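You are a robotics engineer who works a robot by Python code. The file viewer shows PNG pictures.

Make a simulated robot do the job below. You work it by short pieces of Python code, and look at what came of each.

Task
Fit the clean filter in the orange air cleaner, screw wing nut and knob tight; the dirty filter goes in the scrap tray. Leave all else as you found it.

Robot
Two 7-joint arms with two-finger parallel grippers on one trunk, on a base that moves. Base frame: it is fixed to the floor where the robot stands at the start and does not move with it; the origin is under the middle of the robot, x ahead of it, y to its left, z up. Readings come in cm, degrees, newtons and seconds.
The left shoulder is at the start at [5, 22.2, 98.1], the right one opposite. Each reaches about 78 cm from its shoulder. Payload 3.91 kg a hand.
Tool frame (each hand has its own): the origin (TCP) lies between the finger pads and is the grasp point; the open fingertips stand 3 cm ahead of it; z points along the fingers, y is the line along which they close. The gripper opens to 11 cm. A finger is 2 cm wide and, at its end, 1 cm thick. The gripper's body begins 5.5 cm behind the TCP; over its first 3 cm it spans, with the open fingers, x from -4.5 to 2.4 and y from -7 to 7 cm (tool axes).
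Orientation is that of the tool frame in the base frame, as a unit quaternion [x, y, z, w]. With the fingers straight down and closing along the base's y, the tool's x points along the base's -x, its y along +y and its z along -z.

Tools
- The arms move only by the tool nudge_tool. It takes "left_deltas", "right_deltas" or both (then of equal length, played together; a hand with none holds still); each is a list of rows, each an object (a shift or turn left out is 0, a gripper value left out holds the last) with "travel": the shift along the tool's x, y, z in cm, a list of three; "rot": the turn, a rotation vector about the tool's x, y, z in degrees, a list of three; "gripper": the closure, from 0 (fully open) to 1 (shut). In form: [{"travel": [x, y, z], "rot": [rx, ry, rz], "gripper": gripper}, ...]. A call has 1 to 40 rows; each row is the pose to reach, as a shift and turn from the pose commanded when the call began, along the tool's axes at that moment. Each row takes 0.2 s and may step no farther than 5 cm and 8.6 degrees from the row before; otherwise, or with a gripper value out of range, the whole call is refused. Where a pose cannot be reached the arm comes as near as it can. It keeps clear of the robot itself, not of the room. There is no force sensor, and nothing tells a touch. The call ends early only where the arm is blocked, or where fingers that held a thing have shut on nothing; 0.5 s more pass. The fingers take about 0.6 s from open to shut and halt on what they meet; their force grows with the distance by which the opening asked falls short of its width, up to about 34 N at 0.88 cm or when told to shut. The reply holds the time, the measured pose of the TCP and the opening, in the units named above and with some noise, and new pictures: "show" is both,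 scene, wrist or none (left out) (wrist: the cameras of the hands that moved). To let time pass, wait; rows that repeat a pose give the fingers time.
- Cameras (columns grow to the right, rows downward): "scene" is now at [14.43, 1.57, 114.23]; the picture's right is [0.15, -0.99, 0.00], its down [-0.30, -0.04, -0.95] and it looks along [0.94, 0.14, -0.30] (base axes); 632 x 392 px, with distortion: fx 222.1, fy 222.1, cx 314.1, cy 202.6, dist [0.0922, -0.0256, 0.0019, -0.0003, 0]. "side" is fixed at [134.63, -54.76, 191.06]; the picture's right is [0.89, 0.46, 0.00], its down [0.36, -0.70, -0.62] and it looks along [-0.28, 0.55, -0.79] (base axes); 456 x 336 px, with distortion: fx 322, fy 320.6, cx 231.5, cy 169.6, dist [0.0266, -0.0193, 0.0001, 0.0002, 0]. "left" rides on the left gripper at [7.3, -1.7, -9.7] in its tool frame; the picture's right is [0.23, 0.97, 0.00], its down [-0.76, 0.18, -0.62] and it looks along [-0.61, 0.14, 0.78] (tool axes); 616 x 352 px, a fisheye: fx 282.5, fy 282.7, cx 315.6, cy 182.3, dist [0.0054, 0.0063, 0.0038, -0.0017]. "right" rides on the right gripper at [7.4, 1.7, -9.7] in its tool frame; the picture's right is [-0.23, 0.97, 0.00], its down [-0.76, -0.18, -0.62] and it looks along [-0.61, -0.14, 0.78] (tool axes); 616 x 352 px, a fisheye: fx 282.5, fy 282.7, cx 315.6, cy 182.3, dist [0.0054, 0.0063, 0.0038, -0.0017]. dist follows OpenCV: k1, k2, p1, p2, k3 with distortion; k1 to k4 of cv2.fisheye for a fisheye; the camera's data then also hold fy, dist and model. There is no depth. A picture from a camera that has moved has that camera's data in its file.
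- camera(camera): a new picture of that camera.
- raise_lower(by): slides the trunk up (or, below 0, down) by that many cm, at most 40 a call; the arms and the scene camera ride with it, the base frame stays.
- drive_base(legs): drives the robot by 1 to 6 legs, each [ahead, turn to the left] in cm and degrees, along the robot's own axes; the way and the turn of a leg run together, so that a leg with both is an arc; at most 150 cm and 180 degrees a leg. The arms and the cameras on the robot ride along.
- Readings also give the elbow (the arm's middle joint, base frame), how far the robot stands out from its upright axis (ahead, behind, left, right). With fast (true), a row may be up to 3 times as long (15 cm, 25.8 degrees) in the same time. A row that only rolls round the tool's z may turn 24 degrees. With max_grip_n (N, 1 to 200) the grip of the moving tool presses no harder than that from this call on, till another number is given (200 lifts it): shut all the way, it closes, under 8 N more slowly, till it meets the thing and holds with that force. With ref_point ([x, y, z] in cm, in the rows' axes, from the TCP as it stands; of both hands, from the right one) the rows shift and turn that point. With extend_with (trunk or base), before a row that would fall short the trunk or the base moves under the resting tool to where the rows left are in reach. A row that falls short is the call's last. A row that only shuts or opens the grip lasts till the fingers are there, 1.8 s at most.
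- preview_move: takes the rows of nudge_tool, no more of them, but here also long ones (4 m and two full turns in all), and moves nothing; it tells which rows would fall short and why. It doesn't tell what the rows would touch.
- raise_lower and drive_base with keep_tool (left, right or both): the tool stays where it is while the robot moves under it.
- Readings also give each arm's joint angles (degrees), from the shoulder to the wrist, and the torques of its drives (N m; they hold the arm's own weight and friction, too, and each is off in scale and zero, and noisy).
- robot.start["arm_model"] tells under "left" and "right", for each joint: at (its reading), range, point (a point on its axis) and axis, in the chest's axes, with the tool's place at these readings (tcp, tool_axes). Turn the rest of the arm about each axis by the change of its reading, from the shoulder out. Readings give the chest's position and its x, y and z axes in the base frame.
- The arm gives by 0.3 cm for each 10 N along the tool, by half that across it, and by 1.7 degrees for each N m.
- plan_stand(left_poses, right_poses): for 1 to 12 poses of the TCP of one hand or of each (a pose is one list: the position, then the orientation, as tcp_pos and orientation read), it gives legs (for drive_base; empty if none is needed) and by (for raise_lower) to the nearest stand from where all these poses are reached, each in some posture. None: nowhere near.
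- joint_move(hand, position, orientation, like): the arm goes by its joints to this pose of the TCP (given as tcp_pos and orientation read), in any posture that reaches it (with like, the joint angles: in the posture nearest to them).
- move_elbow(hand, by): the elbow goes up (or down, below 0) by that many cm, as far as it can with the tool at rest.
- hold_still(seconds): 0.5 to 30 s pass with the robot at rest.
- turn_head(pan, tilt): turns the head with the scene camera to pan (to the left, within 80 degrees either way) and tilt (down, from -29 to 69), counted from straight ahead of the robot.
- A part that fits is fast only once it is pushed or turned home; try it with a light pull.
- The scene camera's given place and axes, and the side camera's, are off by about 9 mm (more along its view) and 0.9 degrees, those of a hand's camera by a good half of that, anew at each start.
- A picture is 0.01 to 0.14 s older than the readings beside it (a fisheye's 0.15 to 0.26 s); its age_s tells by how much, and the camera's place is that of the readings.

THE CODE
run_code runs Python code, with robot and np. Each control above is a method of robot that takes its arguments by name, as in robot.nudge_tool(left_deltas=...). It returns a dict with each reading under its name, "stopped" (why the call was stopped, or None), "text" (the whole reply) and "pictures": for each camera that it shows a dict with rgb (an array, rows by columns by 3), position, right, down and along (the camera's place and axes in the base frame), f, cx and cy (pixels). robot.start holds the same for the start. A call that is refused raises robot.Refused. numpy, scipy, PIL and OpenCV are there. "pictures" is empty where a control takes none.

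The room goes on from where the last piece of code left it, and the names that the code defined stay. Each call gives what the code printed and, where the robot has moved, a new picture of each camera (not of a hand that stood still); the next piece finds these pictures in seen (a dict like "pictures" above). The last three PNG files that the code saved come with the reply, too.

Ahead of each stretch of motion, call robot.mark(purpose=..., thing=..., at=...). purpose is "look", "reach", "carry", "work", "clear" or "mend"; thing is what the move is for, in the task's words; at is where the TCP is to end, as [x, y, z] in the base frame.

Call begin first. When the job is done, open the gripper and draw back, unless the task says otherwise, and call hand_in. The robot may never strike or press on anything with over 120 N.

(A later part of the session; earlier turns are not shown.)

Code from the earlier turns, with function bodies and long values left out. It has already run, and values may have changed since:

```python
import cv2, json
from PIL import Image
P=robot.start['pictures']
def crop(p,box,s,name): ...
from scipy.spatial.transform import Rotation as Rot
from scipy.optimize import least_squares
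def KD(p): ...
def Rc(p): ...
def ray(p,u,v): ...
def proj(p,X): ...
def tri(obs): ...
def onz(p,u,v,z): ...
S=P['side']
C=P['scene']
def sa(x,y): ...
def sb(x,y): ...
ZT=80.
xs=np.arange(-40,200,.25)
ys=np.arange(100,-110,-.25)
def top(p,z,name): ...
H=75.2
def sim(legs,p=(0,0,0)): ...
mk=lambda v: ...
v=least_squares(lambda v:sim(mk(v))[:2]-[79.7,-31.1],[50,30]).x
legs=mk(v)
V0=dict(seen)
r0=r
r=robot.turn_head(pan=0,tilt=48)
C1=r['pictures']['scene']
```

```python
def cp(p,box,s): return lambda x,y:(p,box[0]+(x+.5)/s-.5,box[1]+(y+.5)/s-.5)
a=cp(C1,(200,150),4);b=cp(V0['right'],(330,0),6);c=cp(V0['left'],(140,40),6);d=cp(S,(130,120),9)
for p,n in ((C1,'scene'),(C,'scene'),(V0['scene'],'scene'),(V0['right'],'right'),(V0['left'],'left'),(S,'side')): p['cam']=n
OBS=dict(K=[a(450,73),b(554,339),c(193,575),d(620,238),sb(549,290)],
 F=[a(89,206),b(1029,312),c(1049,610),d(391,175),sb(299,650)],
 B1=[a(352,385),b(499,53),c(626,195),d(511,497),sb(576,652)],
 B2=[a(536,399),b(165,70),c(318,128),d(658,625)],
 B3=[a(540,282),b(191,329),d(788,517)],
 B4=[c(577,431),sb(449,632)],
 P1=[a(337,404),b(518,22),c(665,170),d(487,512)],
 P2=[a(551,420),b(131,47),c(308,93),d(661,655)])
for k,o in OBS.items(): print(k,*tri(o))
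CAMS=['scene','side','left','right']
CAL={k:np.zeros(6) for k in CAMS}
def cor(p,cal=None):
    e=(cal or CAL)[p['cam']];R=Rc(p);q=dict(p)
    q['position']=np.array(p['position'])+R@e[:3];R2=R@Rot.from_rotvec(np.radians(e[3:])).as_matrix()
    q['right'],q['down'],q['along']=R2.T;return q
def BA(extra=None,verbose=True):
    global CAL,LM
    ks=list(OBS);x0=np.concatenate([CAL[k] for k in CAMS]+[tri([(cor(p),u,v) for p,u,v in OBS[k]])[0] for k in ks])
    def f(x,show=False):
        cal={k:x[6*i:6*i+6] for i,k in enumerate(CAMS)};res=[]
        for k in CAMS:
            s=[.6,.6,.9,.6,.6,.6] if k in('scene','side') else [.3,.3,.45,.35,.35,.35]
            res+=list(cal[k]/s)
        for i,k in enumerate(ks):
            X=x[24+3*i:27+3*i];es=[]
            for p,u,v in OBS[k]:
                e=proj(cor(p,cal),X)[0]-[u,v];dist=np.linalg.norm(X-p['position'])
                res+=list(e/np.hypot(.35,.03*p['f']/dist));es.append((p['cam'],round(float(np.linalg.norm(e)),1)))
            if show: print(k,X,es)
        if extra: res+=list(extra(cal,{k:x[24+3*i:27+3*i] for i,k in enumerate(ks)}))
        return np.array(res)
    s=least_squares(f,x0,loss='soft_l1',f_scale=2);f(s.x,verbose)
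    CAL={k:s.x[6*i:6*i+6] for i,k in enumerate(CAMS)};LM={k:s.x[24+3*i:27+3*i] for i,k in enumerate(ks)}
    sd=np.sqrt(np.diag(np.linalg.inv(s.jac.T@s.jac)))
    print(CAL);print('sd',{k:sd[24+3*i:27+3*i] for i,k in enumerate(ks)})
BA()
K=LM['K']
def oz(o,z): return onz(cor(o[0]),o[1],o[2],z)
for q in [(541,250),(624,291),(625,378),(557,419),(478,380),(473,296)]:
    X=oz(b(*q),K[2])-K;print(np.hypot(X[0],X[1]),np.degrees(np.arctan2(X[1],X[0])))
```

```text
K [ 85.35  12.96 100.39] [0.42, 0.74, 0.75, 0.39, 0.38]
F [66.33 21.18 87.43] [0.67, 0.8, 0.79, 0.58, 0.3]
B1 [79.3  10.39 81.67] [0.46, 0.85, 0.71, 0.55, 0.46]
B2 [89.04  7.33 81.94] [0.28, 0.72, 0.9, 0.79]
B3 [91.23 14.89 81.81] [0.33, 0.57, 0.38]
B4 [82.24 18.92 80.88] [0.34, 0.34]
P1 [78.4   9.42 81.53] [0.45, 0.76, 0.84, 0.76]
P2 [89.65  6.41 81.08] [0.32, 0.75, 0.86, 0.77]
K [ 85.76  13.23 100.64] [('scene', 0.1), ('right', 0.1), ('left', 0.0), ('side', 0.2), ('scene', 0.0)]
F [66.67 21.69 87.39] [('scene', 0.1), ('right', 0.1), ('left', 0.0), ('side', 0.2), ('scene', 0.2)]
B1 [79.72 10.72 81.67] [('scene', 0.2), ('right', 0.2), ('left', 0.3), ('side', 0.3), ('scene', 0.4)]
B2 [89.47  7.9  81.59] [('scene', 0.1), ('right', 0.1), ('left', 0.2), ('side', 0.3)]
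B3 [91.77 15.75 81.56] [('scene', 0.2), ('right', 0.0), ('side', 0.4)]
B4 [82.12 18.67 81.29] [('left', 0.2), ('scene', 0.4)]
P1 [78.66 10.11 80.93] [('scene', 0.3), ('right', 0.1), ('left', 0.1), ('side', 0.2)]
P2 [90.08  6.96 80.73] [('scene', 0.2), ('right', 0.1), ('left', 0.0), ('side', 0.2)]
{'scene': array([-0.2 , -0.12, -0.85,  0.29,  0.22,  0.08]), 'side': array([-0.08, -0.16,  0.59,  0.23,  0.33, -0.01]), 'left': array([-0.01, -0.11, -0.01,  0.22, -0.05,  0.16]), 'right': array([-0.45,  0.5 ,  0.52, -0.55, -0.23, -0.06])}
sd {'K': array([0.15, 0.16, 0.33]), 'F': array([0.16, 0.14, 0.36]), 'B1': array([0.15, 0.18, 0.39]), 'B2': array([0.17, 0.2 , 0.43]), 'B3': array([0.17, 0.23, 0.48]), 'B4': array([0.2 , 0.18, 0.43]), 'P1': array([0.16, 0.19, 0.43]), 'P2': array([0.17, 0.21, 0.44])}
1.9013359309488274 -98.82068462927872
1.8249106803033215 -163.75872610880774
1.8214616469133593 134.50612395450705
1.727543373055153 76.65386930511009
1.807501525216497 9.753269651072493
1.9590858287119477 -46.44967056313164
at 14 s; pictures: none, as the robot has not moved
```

```python
R0=np.diag([-1.,1,-1])
def RY(psi): return Rot.from_euler('z',psi,degrees=True).as_matrix()@R0
def yaw_of(q,near):
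    R=Rot.from_quat(q).as_matrix();y=np.degrees(np.arctan2(R[1,1],R[0,1]))-90
    return near+(y-near+180)%360-180
def rd(n=6,cam='side'):
    rs=[robot.camera(camera=cam) for _ in range(n)];return rs
t=robot.camera(camera='right');print(t['text'],t.keys())
CMD={h:dict(p=(np.array(r[h+'_tcp_pos'])+r0[h+'_tcp_pos'])/2,psi=yaw_of(r[h+'_orientation'],78),R=Rot.from_quat(r[h+'_orientation']).as_matrix(),g=0.) for h in('left','right')}
print(CMD)
def G(w): return float(np.clip(1-w/11.,0,1))
def seg(a,p=None,psi=None,w=None,n=None,step=4.,ease=False):
    # a: (p,psi,g) -> list of states
    p=a[0] if p is None else np.array(p,float);psi=a[1] if psi is None else psi;g=a[2] if w is None else G(w)
    d=np.linalg.norm(p-a[0]);da=abs(psi-a[1])
    m=max(1,int(np.ceil(d/step)),int(np.ceil(da/(23.5 if d<1e-9 else 8.4))),n or 1)
    return [(a[0]+(p-a[0])*t,a[1]+(psi-a[1])*t,a[2]+(g-a[2])*t) for t in np.arange(1,m+1)/m]
def path(h,*ws):
    s=[(CMD[h]['p'].copy(),CMD[h]['psi'],CMD[h]['g'])]
    for w in ws: s+=seg(s[-1],**w)
    return s[1:]
def rows(h,st):
    c=CMD[h];out=[]
    for s in st:
        p,psi,g=s[:3];R=RY(psi) if len(s)<4 else s[3]
        M=c['R'].T@R;rv=np.degrees(Rot.from_matrix(M).as_rotvec())
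        if np.hypot(rv[0],rv[1])<1e-6: rv=np.array([0,0,-(psi-c['psi'])])
        out.append(dict(travel=[float(x) for x in c['R'].T@(p-c['p'])],rot=[float(x) for x in rv],gripper=float(g)))
    return out
LOG=[]
def rep(r,h):
    c=CMD[h];R=Rot.from_quat(r[h+'_orientation']).as_matrix()
    print(h,'t',r['time_s'],'pos',r[h+'_tcp_pos'],'err',np.array(r[h+'_tcp_pos'])-c['p'],'psi %.1f (cmd %.1f)'%(yaw_of(r[h+'_orientation'],c['psi']),c['psi']),'tilt',np.degrees(R[:2,2]),'w',r[h+'_grip_width'],'\n   q',r[h+'_joint angles'],'tau',r[h+'_joint torques'],'chest',r['chest position'])
STD=set(r.keys())
def run(show='none',**kw):
    global r
    args={k:v for k,v in kw.items() if k not in('left','right')};hs=[h for h in('left','right') if h in kw]
    n=max(len(kw[h]) for h in hs)
    for h in hs: kw[h]=list(kw[h])+[kw[h][-1]]*(n-len(kw[h]));args[h+'_deltas']=rows(h,kw[h])
    r=robot.nudge_tool(show=show,**args);LOG.append({k:v for k,v in r.items() if k!='pictures'})
    for h in hs:
        s=kw[h][-1];CMD[h]=dict(p=np.array(s[0]),psi=s[1],R=RY(s[1]) if len(s)<4 else s[3],g=s[2]);rep(r,h)
    ex={k:v for k,v in r.items() if k not in STD}
    if r['stopped'] or ex: print('!!! ',r['stopped'],ex,r['text'])
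    return r
def snap(cam,n=3):
    ps=[robot.camera(camera=cam)['pictures'][cam] for _ in range(n)];p=dict(ps[-1])
    p['rgb']=np.mean([q['rgb'] for q in ps],0).round().astype(np.uint8)
    for k in('position','right','down','along'): p[k]=np.mean([q[k] for q in ps],0)
    p['cam']=cam
    if cam in CMD: p['tcp']=np.array(r[cam+'_tcp_pos']);p['w']=r[cam+'_grip_width'];p['psi']=CMD[cam]['psi']
    return p
st=path('right',dict(p=[89.5,11.3,114],psi=-2,w=9),dict(p=[86.2,13,109],psi=-83,w=7.5),dict(p=[85.76,13.23,105.5],psi=-164.7,w=6))
print(len(st));print(robot.preview_move(right_deltas=rows('right',st))['text'])
crop(V0['right'],(130,110,260,260),6,'a.png');crop(V0['right'],(420,70,580,220),6,'b.png')
```

```text
taken dict_keys(['stopped', 'text', 'taken', 'pictures'])
{'left': {'p': array([ 66.87,   4.16, 121.3 ]), 'psi': np.float64(78.96570612012249), 'R': array([[-0.19, -0.98,  0.  ],
       [-0.98,  0.19, -0.  ],
       [-0.  , -0.  , -1.  ]]), 'g': 0.0}, 'right': {'p': array([ 96.66,   7.63, 124.12]), 'psi': np.float64(78.7158914086491), 'R': array([[-0.2 , -0.98, -0.  ],
       [-0.98,  0.2 ,  0.  ],
       [ 0.  ,  0.  , -1.  ]]), 'g': 0.0}}
30
right hand would fall short: row 23, 24, 25, 26, 27, 28, 29, 30 (row 23: joint 6, 7 at its end (1 is at the shoulder); short by 0.2 cm and 103.0 degrees; another posture of the arm reaches the last pose; with extend_with the robot looks for a place from which the rows are in reach)
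at 14 s; pictures: scene, side, a.png, b.png
```

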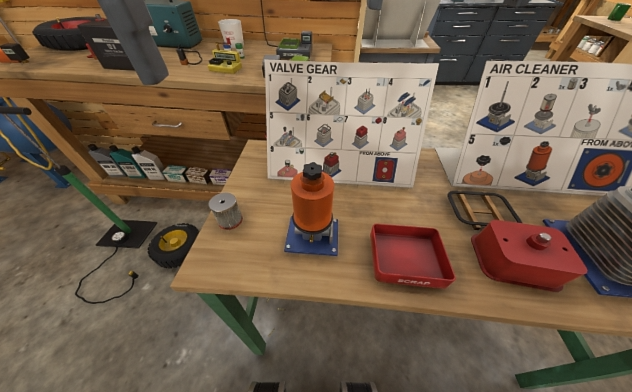

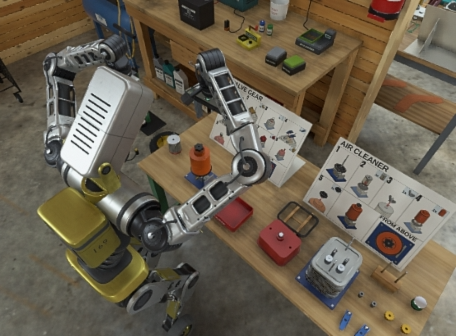

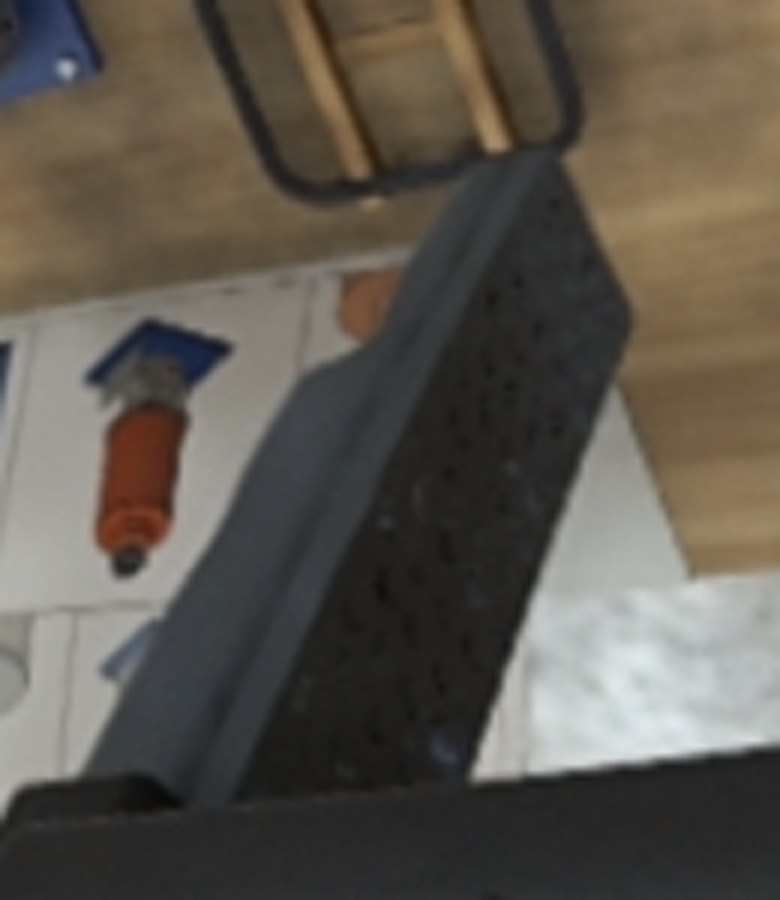

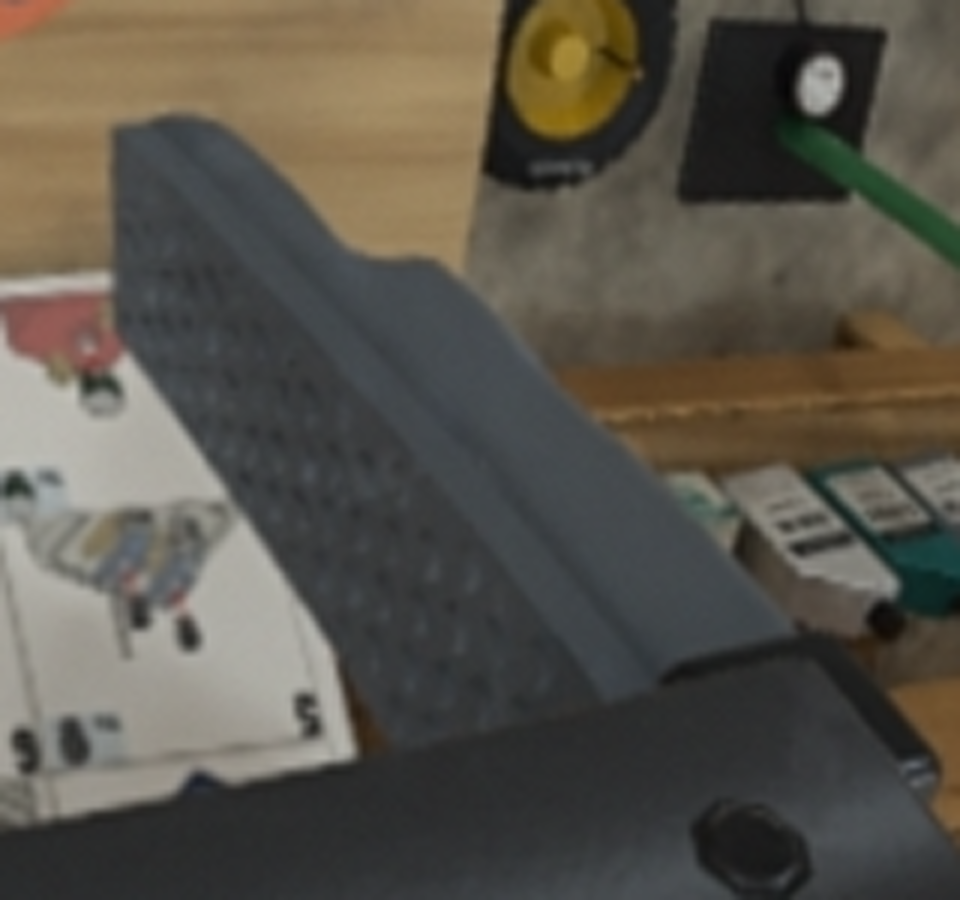

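```python
def rows(h,st):
    c=CMD[h];out=[];prev=np.zeros(3)
    for s in st:
        p,psi,g=s[:3];R=RY(psi) if len(s)<4 else s[3]
        rv=np.degrees(Rot.from_matrix(c['R'].T@R).as_rotvec());n=np.linalg.norm(rv)
        if n>1e-6:
            alt=rv*(n-360)/n
            if np.linalg.norm(alt-prev)<np.linalg.norm(rv-prev): rv=alt
        prev=rv
        out.append(dict(travel=[round(float(x),4) for x in c['R'].T@(p-c['p'])],rot=[round(float(x),4) for x in rv],gripper=float(g)))
    return out
robot.mark(purpose='reach',thing='knob',at=[85.76,13.23,102.2])
run(right=path('right',dict(p=[90.5,10.8,115],psi=-2,w=9)));A1=snap('right')
run(right=path('right',dict(p=[87,12.6,109.5],psi=-83,w=7.5)));A2=snap('right')
print(robot.preview_move(right_deltas=rows('right',path('right',dict(p=[85.76,13.23,105.5],psi=-164.7,w=6))))['text'])
run(right=path('right',dict(p=[85.76,13.23,105.5],psi=-164.7,w=6)));A3=snap('right')
def around(p,X,half,s):
    u,v=np.round(proj(cor(p),X)[0]).astype(int);im=cv2.copyMakeBorder(p['rgb'],300,300,300,300,cv2.BORDER_CONSTANT)
    u=int(np.clip(u,-200,800));v=int(np.clip(v,-200,550))
    o=cv2.resize(im[v-half+300:v+half+300,u-half+300:u+half+300],None,fx=s,fy=s,interpolation=cv2.INTER_CUBIC)
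    return o,cp(p,(u-half,v-half),s)
for p,n in((A1,'a'),(A2,'b'),(A3,'c')): crop(p,(0,0,616,352),2,n+'.png')
```

```text
right t 16.4 pos [90.34, 10.9, 114.94] err [-0.16  0.1  -0.06] psi -2.3 (cmd -2.0) tilt [ 0.22 -0.23] w 9.0 
   q [135.5, 16.9, -111.1, 87.3, -46.8, 88.9, -37.4] tau [7.53, 2.54, 3.79, -2.74, -0.05, -0.08, 0.07] chest [78.1, -28.29, 113.09]
!!!  None {"right joints allow a turn about the tool's z of": [230.0, -150.0]} time_s: 16.4
left_tcp_pos: [66.85, 4.15, 121.29]
left_orientation: [-0.636, 0.772, -0.001, 0.001]
left_grip_width: 11.01
left_joint angles: [126.3, 44.7, -75.6, 109.6, -48.5, 115.2, -101.8]
left_joint torques: [8.65, -2.7, 3.8, -2.8, 0.01, -0.02, 0.09]
left_elbow: [41.71, 2.12, 126.76]
right_tcp_pos: [90.34, 10.9, 114.94]
right_orientation: [0.02, 1.0, -0.002, 0.002]
right_grip_width: 9.0
right_joint angles: [135.5, 16.9, -111.1, 87.3, -46.8, 88.9, -37.4]
right_joint torques: [7.53, 2.54, 3.79, -2.74, -0.05, -0.08, 0.07]
right_elbow: [111.63, -8.44, 133.1]
right joints allow a turn about the tool's z of: [230.0, -150.0]
trunk travel left (down, up): [-37.3, 11.0]
robot x, y, heading: [78.09, -28.18, 78.8]
stands out: [46.9, 29.3, 48.3, 35.9]
chest position: [78.1, -28.29, 113.09]
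chest axes: [[0.1937, 0.9811, 0.0001], [-0.9811, 0.1937, -0.0002], [-0.0002, -0.0001, 1.0]]
head pan, tilt: [0.1, 48.0]
right t 18.8 pos [87.14, 12.65, 109.22] err [ 0.14  0.05 -0.28] psi -83.3 (cmd -83.0) tilt [0.07 0.25] w 7.66 
   q [140.9, 4.8, -128.1, 87.5, -34.5, 72.2, 37.1] tau [7.05, 3.66, 2.88, -3.42, -0.12, -0.08, 0.03] chest [78.13, -28.27, 113.07]
!!!  None {"right joints allow a turn about the tool's z of": [150.0, -230.0]} time_s: 18.8
left_tcp_pos: [66.89, 4.16, 121.29]
left_orientation: [-0.636, 0.772, 0.0, 0.0]
left_grip_width: 11.01
left_joint angles: [126.3, 44.6, -75.6, 109.6, -48.5, 115.2, -101.8]
left_joint torques: [8.08, -1.83, 3.78, -2.98, -0.04, -0.07, 0.08]
left_elbow: [41.71, 2.12, 126.76]
right_tcp_pos: [87.14, 12.65, 109.22]
right_orientation: [0.664, 0.747, 0.002, -0.001]
right_grip_width: 7.66
right_joint angles: [140.9, 4.8, -128.1, 87.5, -34.5, 72.2, 37.1]
right_joint torques: [7.05, 3.66, 2.88, -3.42, -0.12, -0.08, 0.03]
right_elbow: [105.65, -8.52, 135.66]
right joints allow a turn about the tool's z of: [150.0, -230.0]
trunk travel left (down, up): [-37.3, 11.0]
robot x, y, heading: [78.09, -28.18, 78.8]
stands out: [51.8, 29.3, 48.3, 29.7]
chest position: [78.13, -28.27, 113.07]
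chest axes: [[0.1937, 0.9811, -0.0001], [-0.9811, 0.1937, 0.0001], [0.0002, 0.0001, 1.0]]
head pan, tilt: [0.1, 48.0]
every row is in reach
right t 21.2 pos [85.93, 13.24, 105.49] err [ 0.17  0.01 -0.01] psi -164.8 (cmd -164.7) tilt [ 0.02 -0.11] w 5.99 
   q [137.5, 1.7, -129.8, 87.7, -35.3, 67.3, 119.7] tau [7.44, 3.4, 2.9, -3.18, -0.06, 0.01, 0.05] chest [78.12, -28.27, 113.08]
!!!  None {"right joints allow a turn about the tool's z of": [70.0, -310.0]} time_s: 21.2
left_tcp_pos: [66.87, 4.16, 121.29]
left_orientation: [-0.636, 0.772, -0.001, 0.001]
left_grip_width: 11.01
left_joint angles: [126.3, 44.7, -75.6, 109.6, -48.5, 115.2, -101.8]
left_joint torques: [8.35, -2.44, 3.62, -3.38, -0.01, 0.02, 0.07]
left_elbow: [41.71, 2.12, 126.76]
right_tcp_pos: [85.93, 13.24, 105.49]
right_orientation: [0.991, 0.132, 0.0, 0.001]
right_grip_width: 5.99
right_joint angles: [137.5, 1.7, -129.8, 87.7, -35.3, 67.3, 119.7]
right_joint torques: [7.44, 3.4, 2.9, -3.18, -0.06, 0.01, 0.05]
right_elbow: [104.21, -6.95, 134.45]
right joints allow a turn about the tool's z of: [70.0, -310.0]
trunk travel left (down, up): [-37.3, 11.0]
robot x, y, heading: [78.09, -28.18, 78.8]
stands out: [48.3, 29.3, 48.3, 29.3]
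chest position: [78.12, -28.27, 113.08]
chest axes: [[0.1937, 0.9811, 0.0], [-0.9811, 0.1937, 0.0], [0.0, 0.0, 1.0]]
head pan, tilt: [0.1, 48.0]
at 21 s; pictures: scene, right, side, a.png, b.png, c.png
```

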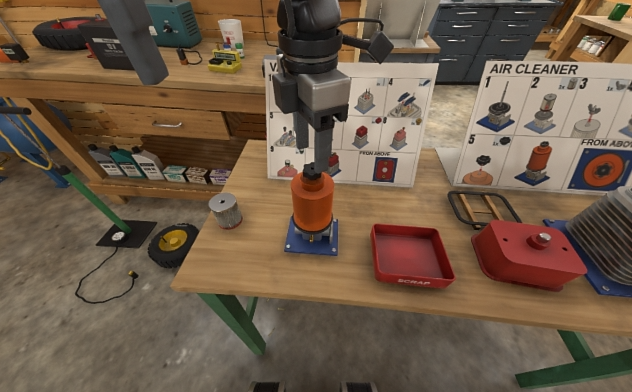

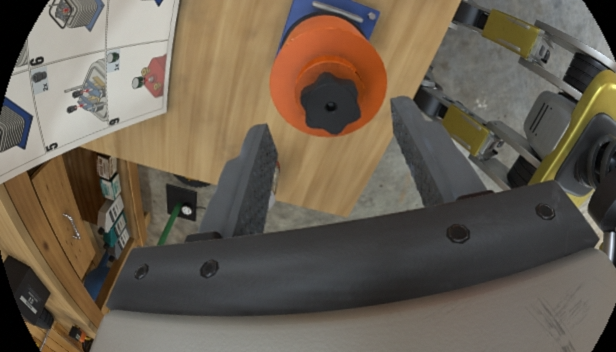

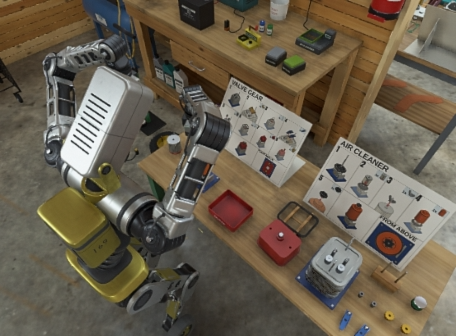

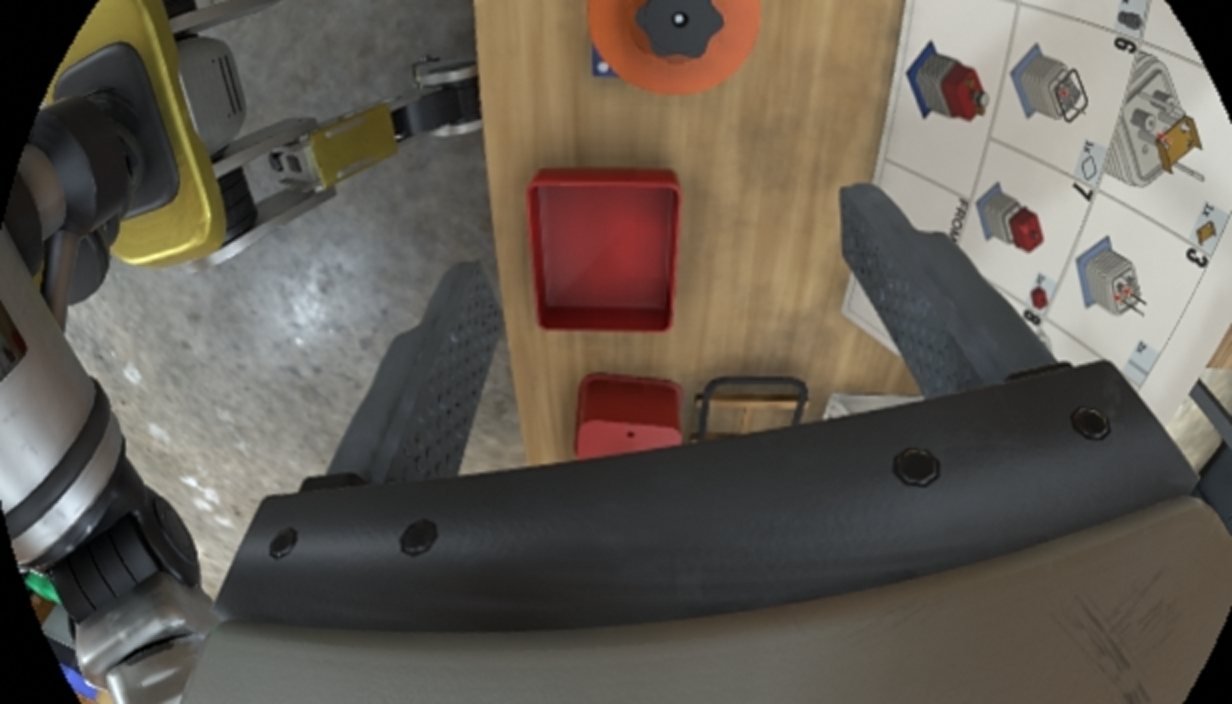

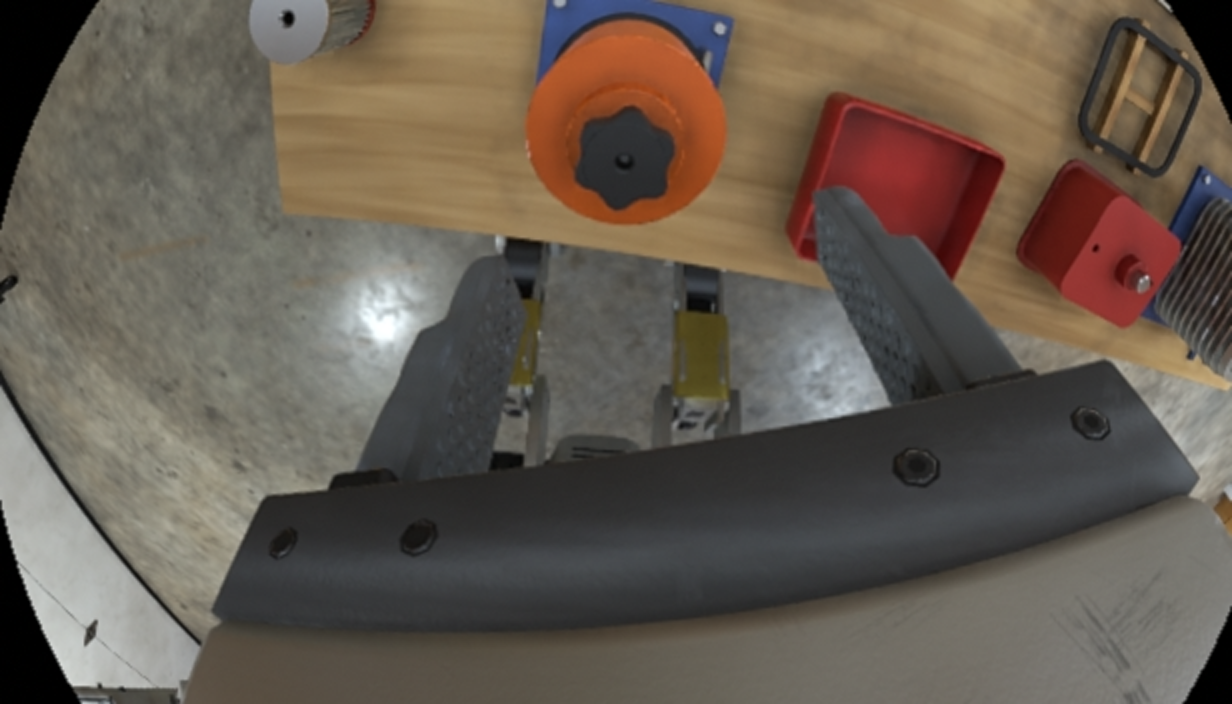

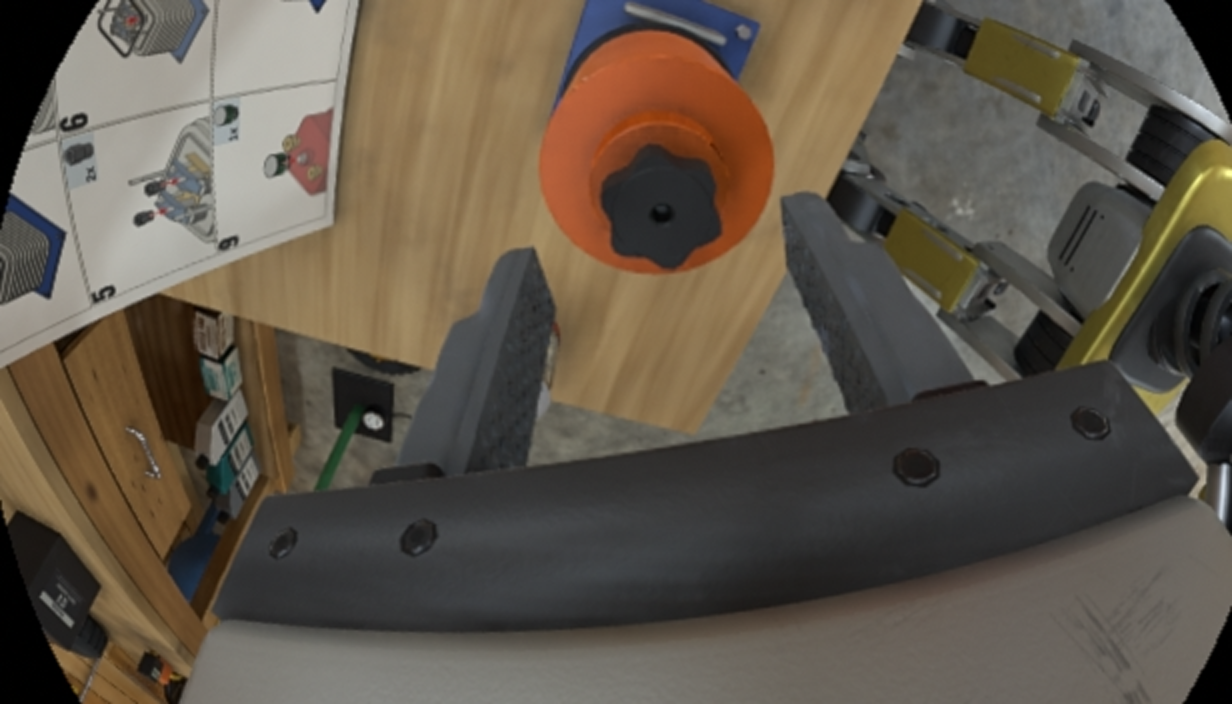

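```python
STD|={"right joints allow a turn about the tool's z of","left joints allow a turn about the tool's z of"}
def mount(p,rr,h):
    R=Rot.from_quat(rr[h+'_orientation']).as_matrix();return R.T@(p['position']-np.array(rr[h+'_tcp_pos'])),R.T@Rc(p)
np.set_printoptions(precision=3)
for h in('left','right'):
    print(*mount(P[h],robot.start,h));print(*mount(V0[h],r0,h))
for i in range(5):
    q=robot.camera(camera='right')['pictures']['right'];print(q['position'],q['along'],q['right'])
ims=[];FN=[]
for p in(A1,A2,A3):
    o,f=around(p,LM['K'],40,7);ims.append(o);FN.append(f)
Image.fromarray(np.hstack(ims)).save('a.png')
crop(A3,(230,80,430,180),7,'b.png')
```

```text
[ 7.473 -1.674 -9.592] [[ 0.225 -0.76  -0.609]
 [ 0.974  0.176  0.141]
 [-0.    -0.625  0.78 ]]
[ 7.327 -1.834 -9.747] [[ 0.226 -0.762 -0.607]
 [ 0.974  0.176  0.142]
 [-0.001 -0.623  0.782]]
[ 7.257  1.721 -9.67 ] [[-0.225 -0.762 -0.607]
 [ 0.974 -0.177 -0.139]
 [-0.001 -0.623  0.783]]
[ 7.231  1.756 -9.593] [[-0.23  -0.761 -0.607]
 [ 0.973 -0.179 -0.145]
 [ 0.002 -0.624  0.781]]
[ 93.45  13.53 115.18] [-0.621 -0.025 -0.783] [ 0.037 -0.999  0.002]
[ 93.45  13.53 115.18] [-0.621 -0.025 -0.783] [ 0.037 -0.999  0.002]
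[ 93.45  13.53 115.18] [-0.621 -0.025 -0.783] [ 0.037 -0.999  0.002]
[ 93.45  13.53 115.18] [-0.621 -0.025 -0.783] [ 0.037 -0.999  0.002]
[ 93.45  13.53 115.18] [-0.621 -0.025 -0.783] [ 0.037 -0.999  0.002]
at 21 s; pictures: a.png, b.png
```

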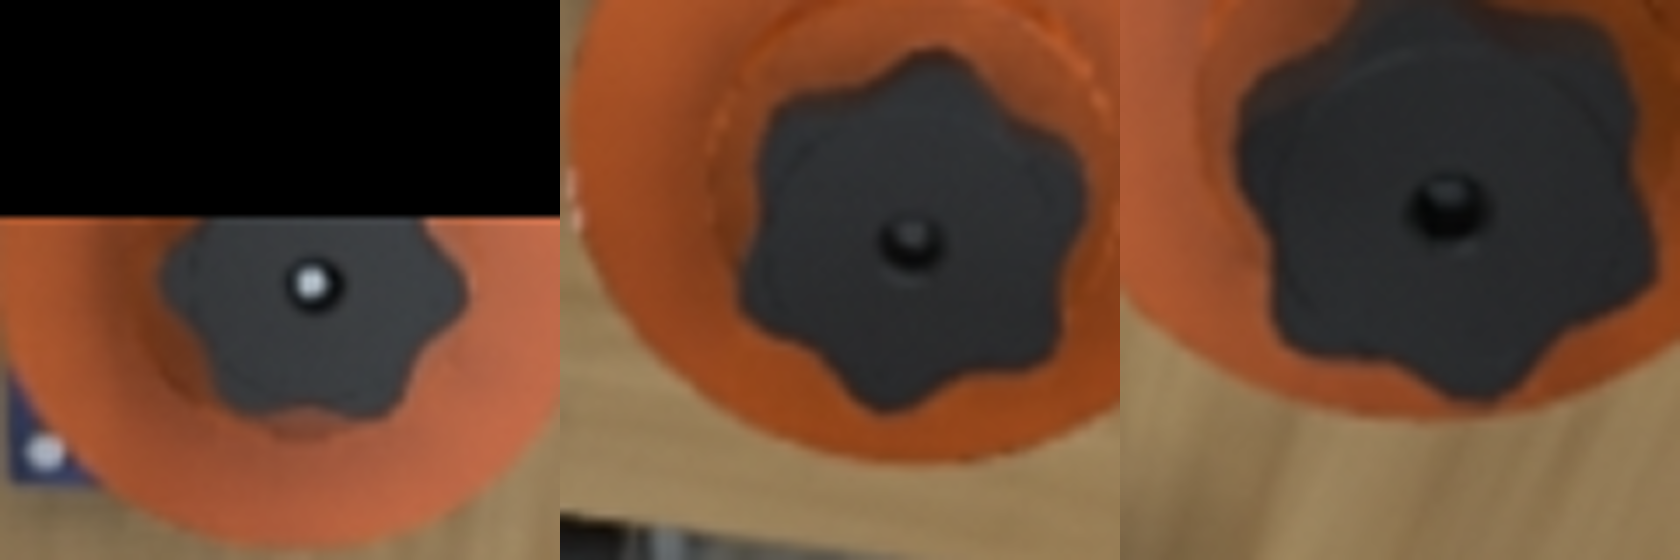

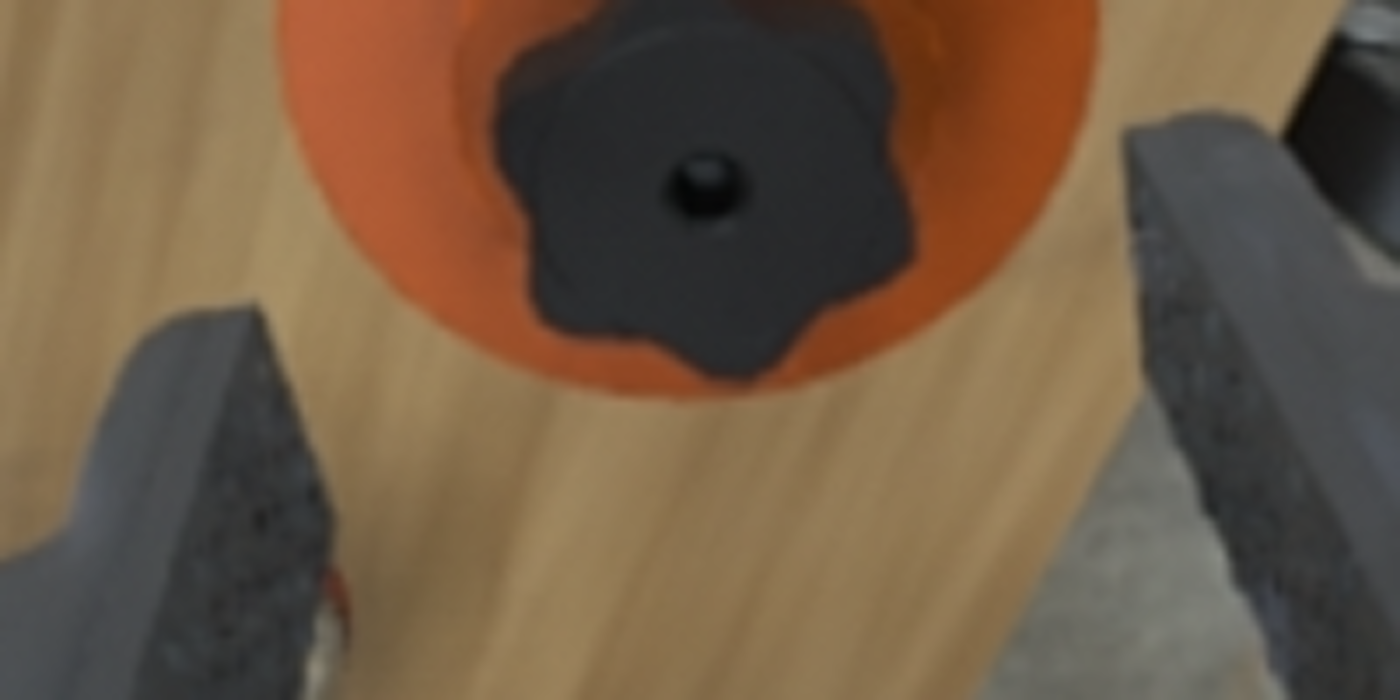

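```python
cm=[([90.5,10.8,115],-2),([87,12.6,109.5],-83),([85.76,13.23,105.5],-164.7)]
for p,(pp,ps),l in zip((A1,A2,A3),cm,LOG):
    R=RY(ps);p['cp']=np.array(pp);p['cR']=R
    print('vs cmd',R.T@(p['position']-pp),(R.T@Rc(p)).ravel(),'\n  vs read',mount(p,l,'right')[0],mount(p,l,'right')[1].ravel())
AM=robot.start['arm_model']
def FK(h,q,rr):
    m=AM[h];R=np.eye(3);t=np.zeros(3)
    for i in range(7):
        ax=np.array(m['axis'][i]);Ri=Rot.from_rotvec(ax/np.linalg.norm(ax)*np.radians(q[i]-m['at'][i])).as_matrix();pt=np.array(m['point'][i])
        t=t+R@(pt-Ri@pt);R=R@Ri
    Cc=np.array(rr['chest axes']).T
    return np.array(rr['chest position'])+Cc@(R@m['tcp']+t),Cc@R@np.array(m['tool_axes']).T
for l,(pp,ps) in zip(LOG,cm): print('FK-cmd',FK('right',l['right_joint angles'],l)[0]-pp,'read-cmd',np.array(l['right_tcp_pos'])-pp)
```

```text
vs cmd [ 7.463  1.951 -9.52 ] [-0.232 -0.758 -0.609  0.973 -0.179 -0.147  0.002 -0.627  0.779] 
  vs read [ 7.269  1.782 -9.617] [-0.227 -0.762 -0.607  0.974 -0.178 -0.141 -0.001 -0.623  0.782]
vs cmd [ 7.367  1.872 -9.5  ] [-0.231 -0.764 -0.603  0.973 -0.182 -0.143 -0.    -0.62   0.785] 
  vs read [ 7.383  1.709 -9.747] [-0.227 -0.762 -0.607  0.974 -0.177 -0.142  0.    -0.623  0.782]
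vs cmd [ 7.497  1.74  -9.68 ] [-0.228 -0.762 -0.606  0.974 -0.18  -0.14  -0.002 -0.622  0.783] 
  vs read [ 7.331  1.708 -9.689] [-0.226 -0.763 -0.606  0.974 -0.177 -0.14  -0.    -0.622  0.783]
FK-cmd [ 0.02   0.103 -0.111] read-cmd [-0.16  0.1  -0.06]
FK-cmd [ 0.15  -0.04  -0.274] read-cmd [ 0.14  0.05 -0.28]
FK-cmd [ 0.168 -0.035  0.08 ] read-cmd [ 0.17  0.01 -0.01]
at 21 s; pictures: none, as the robot has not moved
```

```python
MNT={'right':(np.array([7.35,1.71,-9.69]),np.array([[-.2268,-.7618,-.6068],[.9739,-.1774,-.1413],[0,-.6230,.7822]])),
     'left':(np.array([7.35,-1.71,-9.69]),np.array([[.2268,-.7618,-.6068],[.9739,.1774,.1413],[0,-.6230,.7822]]))}
def toolpic(h,p=None):
    q=dict(p or V0[h]);q['position']=MNT[h][0];q['right'],q['down'],q['along']=MNT[h][1].T;q['cam']=h;return q
def tcp_of(p):
    m=MNT[p['cam']];R=Rc(p)@m[1].T;return p['position']-R@m[0],R
OBS['K']+=[FN[0](315,285),FN[1](912-560,243),FN[2](1448-1120,208)]
h2=lambda p:cp(p,(0,0),2)
OBS['B2']+=[FN[0](45,452),h2(A3)(743,32)];OBS['B3']+=[h2(A2)(720,28)];OBS['F']+=[h2(A2)(287,18)]
fa=cp(None,(130,110),6);fb=cp(None,(420,70),6);fc=cp(None,(230,80),7)
FING=[('right',1,-5.5,fa(553,150)),('right',-1,-5.5,fa(635,320)),('right',1,5.5,fb(113,128)),('right',-1,5.5,fb(117,335)),
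      ('right',1,-3,fc(257,305)),('right',-1,-3,fc(337,520)),('right',1,3,fc(1123,132)),('right',-1,3,fc(1143,368))]
def fing(cal,lm=None):
    res=[]
    for h,x,y,o in FING: res+=list((proj(cor(toolpic(h),cal),[x*FW,y,3.])[0]-o[1:])/.8)
    return res
BA(verbose=True)
for h,x,y,o in FING:
    oo,dd=ray(cor(toolpic(h)),*o[1:]);print(x,y,oo+dd*(3-oo[2])/dd[2])
```

```text
K [ 86.072  13.229 100.573] [('scene', 0.2), ('right', 0.5), ('left', 0.1), ('side', 0.1), ('scene', 0.1), ('right', 0.4), ('right', 0.4), ('right', 0.3)]
F [66.875 21.684 87.172] [('scene', 0.4), ('right', 0.4), ('left', 0.1), ('side', 0.1), ('scene', 0.4), ('right', 0.6)]
B1 [80.017 10.656 81.523] [('scene', 0.3), ('right', 0.2), ('left', 0.3), ('side', 0.4), ('scene', 0.2)]
B2 [89.831  7.876 81.453] [('scene', 0.2), ('right', 0.1), ('left', 0.1), ('side', 0.3), ('right', 0.4), ('right', 0.4)]
B3 [92.104 15.77  81.444] [('scene', 0.3), ('right', 0.1), ('side', 0.3), ('right', 0.2)]
B4 [82.439 18.665 81.085] [('left', 0.3), ('scene', 0.5)]
P1 [78.964 10.044 80.786] [('scene', 0.2), ('right', 0.1), ('left', 0.1), ('side', 0.2)]
P2 [90.437  6.928 80.602] [('scene', 0.2), ('right', 0.1), ('left', 0.1), ('side', 0.2)]
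{'scene': array([ 0.412, -0.068, -0.901,  0.307, -0.167, -0.13 ]), 'side': array([ 0.071, -0.145,  0.303,  0.152,  0.388, -0.136]), 'left': array([-0.176, -0.159, -0.126,  0.266, -0.073, -0.004]), 'right': array([-0.779,  0.863,  0.638, -0.34 , -0.059, -0.399])}
sd {'K': array([0.032, 0.026, 0.269]), 'F': array([0.114, 0.086, 0.268]), 'B1': array([0.07 , 0.07 , 0.308]), 'B2': array([0.036, 0.04 , 0.342]), 'B3': array([0.042, 0.047, 0.358]), 'B4': array([0.134, 0.128, 0.335]), 'P1': array([0.076, 0.082, 0.355]), 'P2': array([0.058, 0.073, 0.362])}
1 -5.5 [ 0.757 -5.784  3.   ]
-1 -5.5 [-1.152 -5.741  3.   ]
1 5.5 [0.838 5.607 3.   ]
-1 5.5 [-1.155  5.635  3.   ]
1 -3 [ 0.784 -3.218  3.   ]
-1 -3 [-1.138 -3.195  3.   ]
1 3 [0.811 3.063 3.   ]
-1 3 [-1.114  3.042  3.   ]
at 21 s; pictures: none, as the robot has not moved
```

```python
FW=.95
BA(extra=fing)
for h,x,y,o in FING:
    oo,dd=ray(cor(toolpic(h)),*o[1:]);print(x,y,oo+dd*(3-oo[2])/dd[2])
K=LM['K']
def circ(c,rad,z,n=90):
    t=np.linspace(0,2*np.pi,n);return np.stack([c[0]+rad*np.cos(t),c[1]+rad*np.sin(t),np.full(n,z)],1)
def over(p,X,half,s,curves,gain=1.):
    o,f=around(p,X,half,s);o=np.ascontiguousarray((255*(o/255.)**(1/gain)).astype(np.uint8));_,u0,v0=f(0,0)
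    for cv in curves:
        for u,v in (proj(cor(p),cv)-[u0,v0])*s:
            if abs(u)<5000 and abs(v)<5000: cv2.circle(o,(int(round(u)),int(round(v))),1,(0,255,255),-1)
    return o
def rz(o,c):
    # silhouette point: closest approach of the ray to the vertical axis
    oo,dd=ray(cor(o[0]),o[1],o[2]);t=np.dot(c[:2]-oo[:2],dd[:2])/np.dot(dd[:2],dd[:2]);X=oo+t*dd;return np.linalg.norm(X[:2]-c[:2]),X[2]
def zr(o,c,rad):
    oo,dd=ray(cor(o[0]),o[1],o[2]);e=oo[:2]-c[:2];A=dd[:2]@dd[:2];B=e@dd[:2];t=(-B-np.sqrt(max(0,B*B-A*(e@e-rad*rad))))/A;return (oo+t*dd)[2]
print('cover r',rz(a(364,140),K),rz(a(537,140),K),rz(h2(A3)(541,160),K),rz(h2(A3)(773,165),K))
print('neck r',rz(a(406,125),K),rz(a(496,125),K),rz(h2(A3)(590,180),K),rz(h2(A3)(728,178),K))
print('shoulder z',zr(a(450,198),K,3.85),zr(sb(550,368),K,3.85),'bottom',zr(a(450,326),K,3.85),zr(sb(550,532),K,3.85))
print('neck top',zr(h2(A3)(658,122),K,2.1),zr(sb(550,328),K,2.1),'neck foot',zr(a(450,166),K,2.1),'knob low',zr(a(450,120),K,1.8),zr(sb(550,314),K,1.8))
cs=[circ(K,3.85,96.3),circ(K,2.05,98.1),circ(K,3.85,86.5),circ(K,1.8,K[2]),circ(K,1.8,99.1)]
Image.fromarray(np.hstack([over(C1,K-[0,0,5],45,7,cs,1.4),over(A3,K-[0,0,5],105,3,cs,1.4)])).save('a.png')
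```

```text
K [ 86.108  13.223 100.295] [('scene', 0.2), ('right', 0.4), ('left', 0.2), ('side', 0.1), ('scene', 0.2), ('right', 0.2), ('right', 0.6), ('right', 0.8)]
F [66.984 21.662 86.905] [('scene', 0.5), ('right', 0.4), ('left', 0.2), ('side', 0.1), ('scene', 0.5), ('right', 0.7)]
B1 [80.066 10.654 81.275] [('scene', 0.3), ('right', 0.2), ('left', 0.3), ('side', 0.4), ('scene', 0.2)]
B2 [89.833  7.883 81.209] [('scene', 0.1), ('right', 0.1), ('left', 0.2), ('side', 0.4), ('right', 0.3), ('right', 0.4)]
B3 [92.112 15.753 81.162] [('scene', 0.2), ('right', 0.1), ('side', 0.3), ('right', 0.1)]
B4 [82.487 18.641 80.834] [('left', 0.3), ('scene', 0.5)]
P1 [79.015 10.048 80.528] [('scene', 0.2), ('right', 0.1), ('left', 0.1), ('side', 0.2)]
P2 [90.452  6.929 80.36 ] [('scene', 0.2), ('right', 0.1), ('left', 0.1), ('side', 0.2)]
{'scene': array([ 0.466,  0.002, -0.551,  0.169, -0.197, -0.114]), 'side': array([ 0.029, -0.125,  0.639,  0.08 ,  0.412, -0.091]), 'left': array([-0.27 , -0.306,  0.197,  0.32 , -0.078,  0.05 ]), 'right': array([-0.713,  0.638,  1.005, -0.294, -0.141, -0.384])}
sd {'K': array([0.028, 0.024, 0.088]), 'F': array([0.101, 0.072, 0.142]), 'B1': array([0.065, 0.066, 0.186]), 'B2': array([0.034, 0.039, 0.209]), 'B3': array([0.042, 0.045, 0.22 ]), 'B4': array([0.131, 0.125, 0.239]), 'P1': array([0.07 , 0.079, 0.237]), 'P2': array([0.055, 0.072, 0.24 ])}
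1 -5.5 [ 0.901 -5.528  3.   ]
-1 -5.5 [-0.943 -5.488  3.   ]
1 5.5 [0.972 5.476 3.   ]
-1 5.5 [-0.952  5.5    3.   ]
1 -3 [ 0.926 -3.049  3.   ]
-1 -3 [-0.931 -3.028  3.   ]
1 3 [0.947 3.02  3.   ]
-1 3 [-0.911  2.997  3.   ]
cover r (np.float64(3.8887944018037666), np.float64(96.91589697467111)) (np.float64(3.9699410904032115), np.float64(96.82858389672798)) (np.float64(3.5507489151847427), np.float64(100.58804649508278)) (np.float64(3.2989359799296984), np.float64(101.97574810381674))
neck r (np.float64(1.9591869677901737), np.float64(97.4555005286608)) (np.float64(2.0881863765769944), np.float64(97.41757118827485)) (np.float64(2.061686092048224), np.float64(98.89674220596797)) (np.float64(2.097556067552034), np.float64(99.91191873366263))
shoulder z 96.61072903561902 96.76844894074904 bottom 87.13554302547475 87.36430043175332
neck top 98.39252057776245 98.56560294748738 neck foot 96.79885683793371 knob low 99.22875490535353 99.27673102024093
at 21 s; pictures: a.png
```

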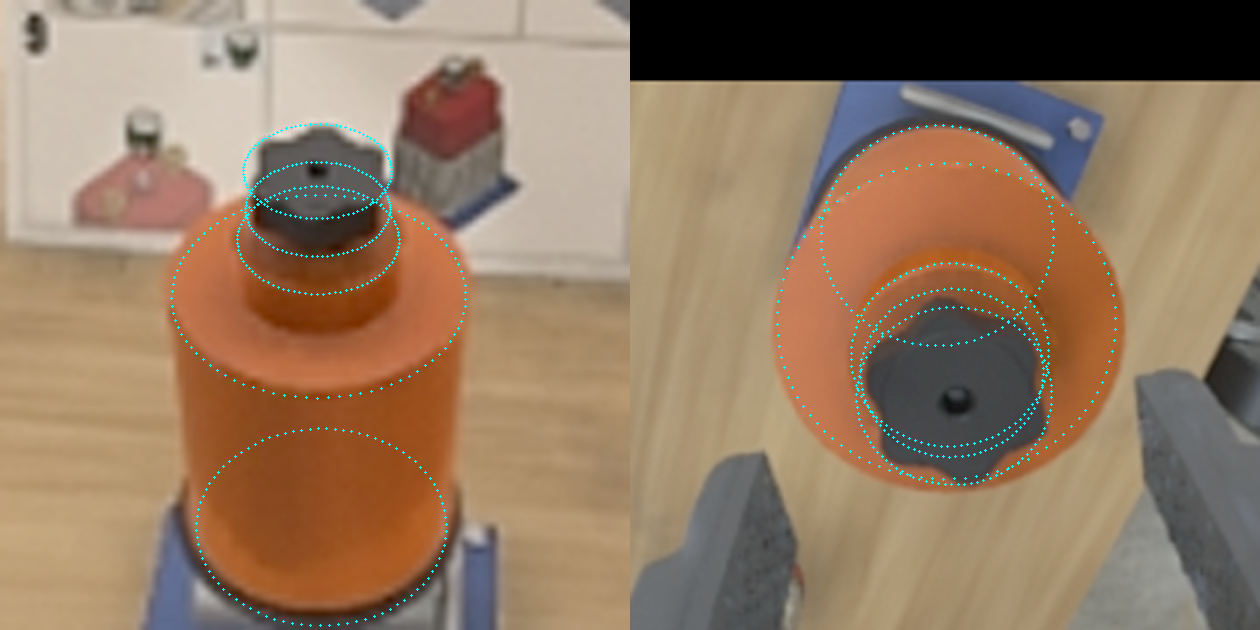

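```python
fk=cp(A3,(230,80),7);an=[]
for q in[(742,380),(913,262),(545,325)]:
    X=oz(fk(*q),K[2]-.1)-K;an.append(np.degrees(np.arctan2(X[1],X[0]))%60);print(np.hypot(X[0],X[1]),an[-1])
ps=np.mean(an)-180
AX=K[:2].copy()
run(right=path('right',dict(p=[*AX,101.9],psi=ps,w=4.6,n=4)));A4=snap('right')
o,f4=around(A4,K,70,7);Image.fromarray(o).save('a.png');print(tcp_of(A4)[0])
```

```text
1.8747213090592354 14.487970350771548
1.8897707468722829 10.525425894305357
1.8186362199340662 18.843623739620796
right t 22.5 pos [86.16, 13.22, 101.78] err [ 0.052 -0.003 -0.12 ] psi -165.3 (cmd -165.4) tilt [ 0.143 -0.213] w 4.64 
   q [133.9, 1.9, -130.7, 90.7, -39.2, 62.7, 122.8] tau [8.22, 4.12, 2.84, -2.68, -0.14, -0.1, 0.12] chest [78.11, -28.27, 113.04]
[ 86.082  13.075 101.849]
at 22 s; pictures: scene, right, side, a.png
```

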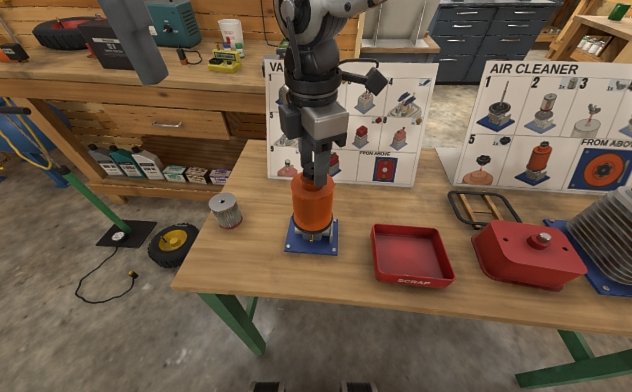

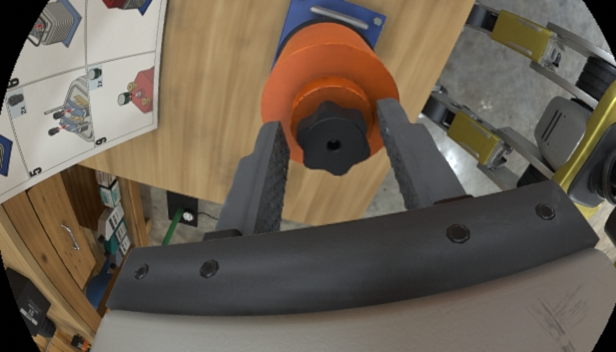

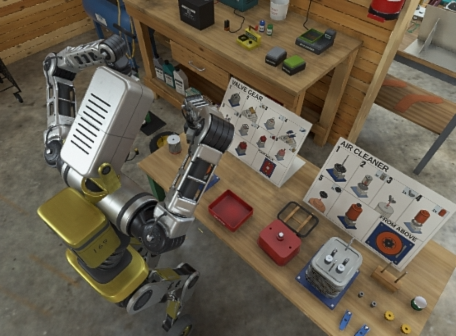

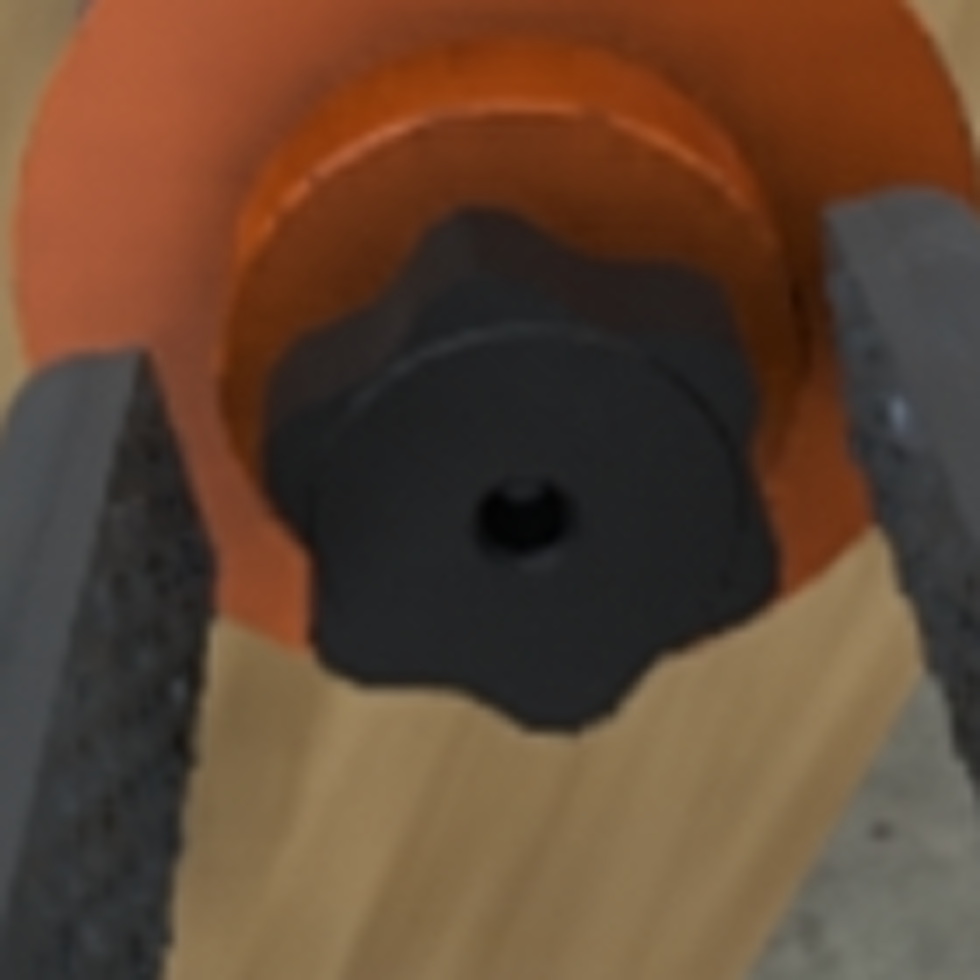

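```python
def intool(o,z):
    oo,dd=ray(cor(toolpic(o[0]['cam'])),*o[1:]);return oo+dd*(z-oo[2])/dd[2]
print(intool(f4(523,518),1.52),oz(f4(523,518),K[2]))
OBS['K'].append(f4(523,518))
robot.mark(purpose='work',thing='knob',at=[*map(float,AX),101.9])
run(right=path('right',dict(w=0)));A5=snap('right')
ps=CMD['right']['psi'];KN0=ps
run(right=path('right',dict(psi=ps+24,n=3),dict(psi=ps+150,n=7)));A6=snap('right')
def hand(p,s=6,box=(260,80,410,200),gain=1.5):
    x0,y0,x1,y1=box;o=cv2.resize(p['rgb'][y0:y1,x0:x1],None,fx=s,fy=s,interpolation=cv2.INTER_CUBIC);return (255*(o/255.)**(1/gain)).astype(np.uint8)
Image.fromarray(np.hstack([hand(A5,5),hand(A6,5)])).save('a.png')
```

```text
[-0.126  0.005  1.52 ] [ 85.944  13.033 100.295]
right t 23.4 pos [86.17, 13.27, 101.79] err [ 0.062  0.047 -0.11 ] psi -165.3 (cmd -165.4) tilt [ 0.128 -0.099] w 3.39 
   q [133.9, 1.9, -130.8, 90.6, -39.3, 62.6, 122.8] tau [7.72, 3.55, 2.92, -2.73, -0.1, -0.02, 0.12] chest [78.11, -28.28, 113.05]
right t 25.8 pos [85.94, 13.22, 101.91] err [-0.168 -0.003  0.01 ] psi -15.2 (cmd -15.4) tilt [-0.129 -0.098] w 3.39 
   q [116.3, 11.5, -107.8, 90.4, -63.7, 78.7, -13.8] tau [8.76, 4.67, 3.56, -2.65, -0.9, 0.35, 0.01] chest [77.95, -28.13, 112.9]
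at 26 s; pictures: scene, right, side, a.png
```

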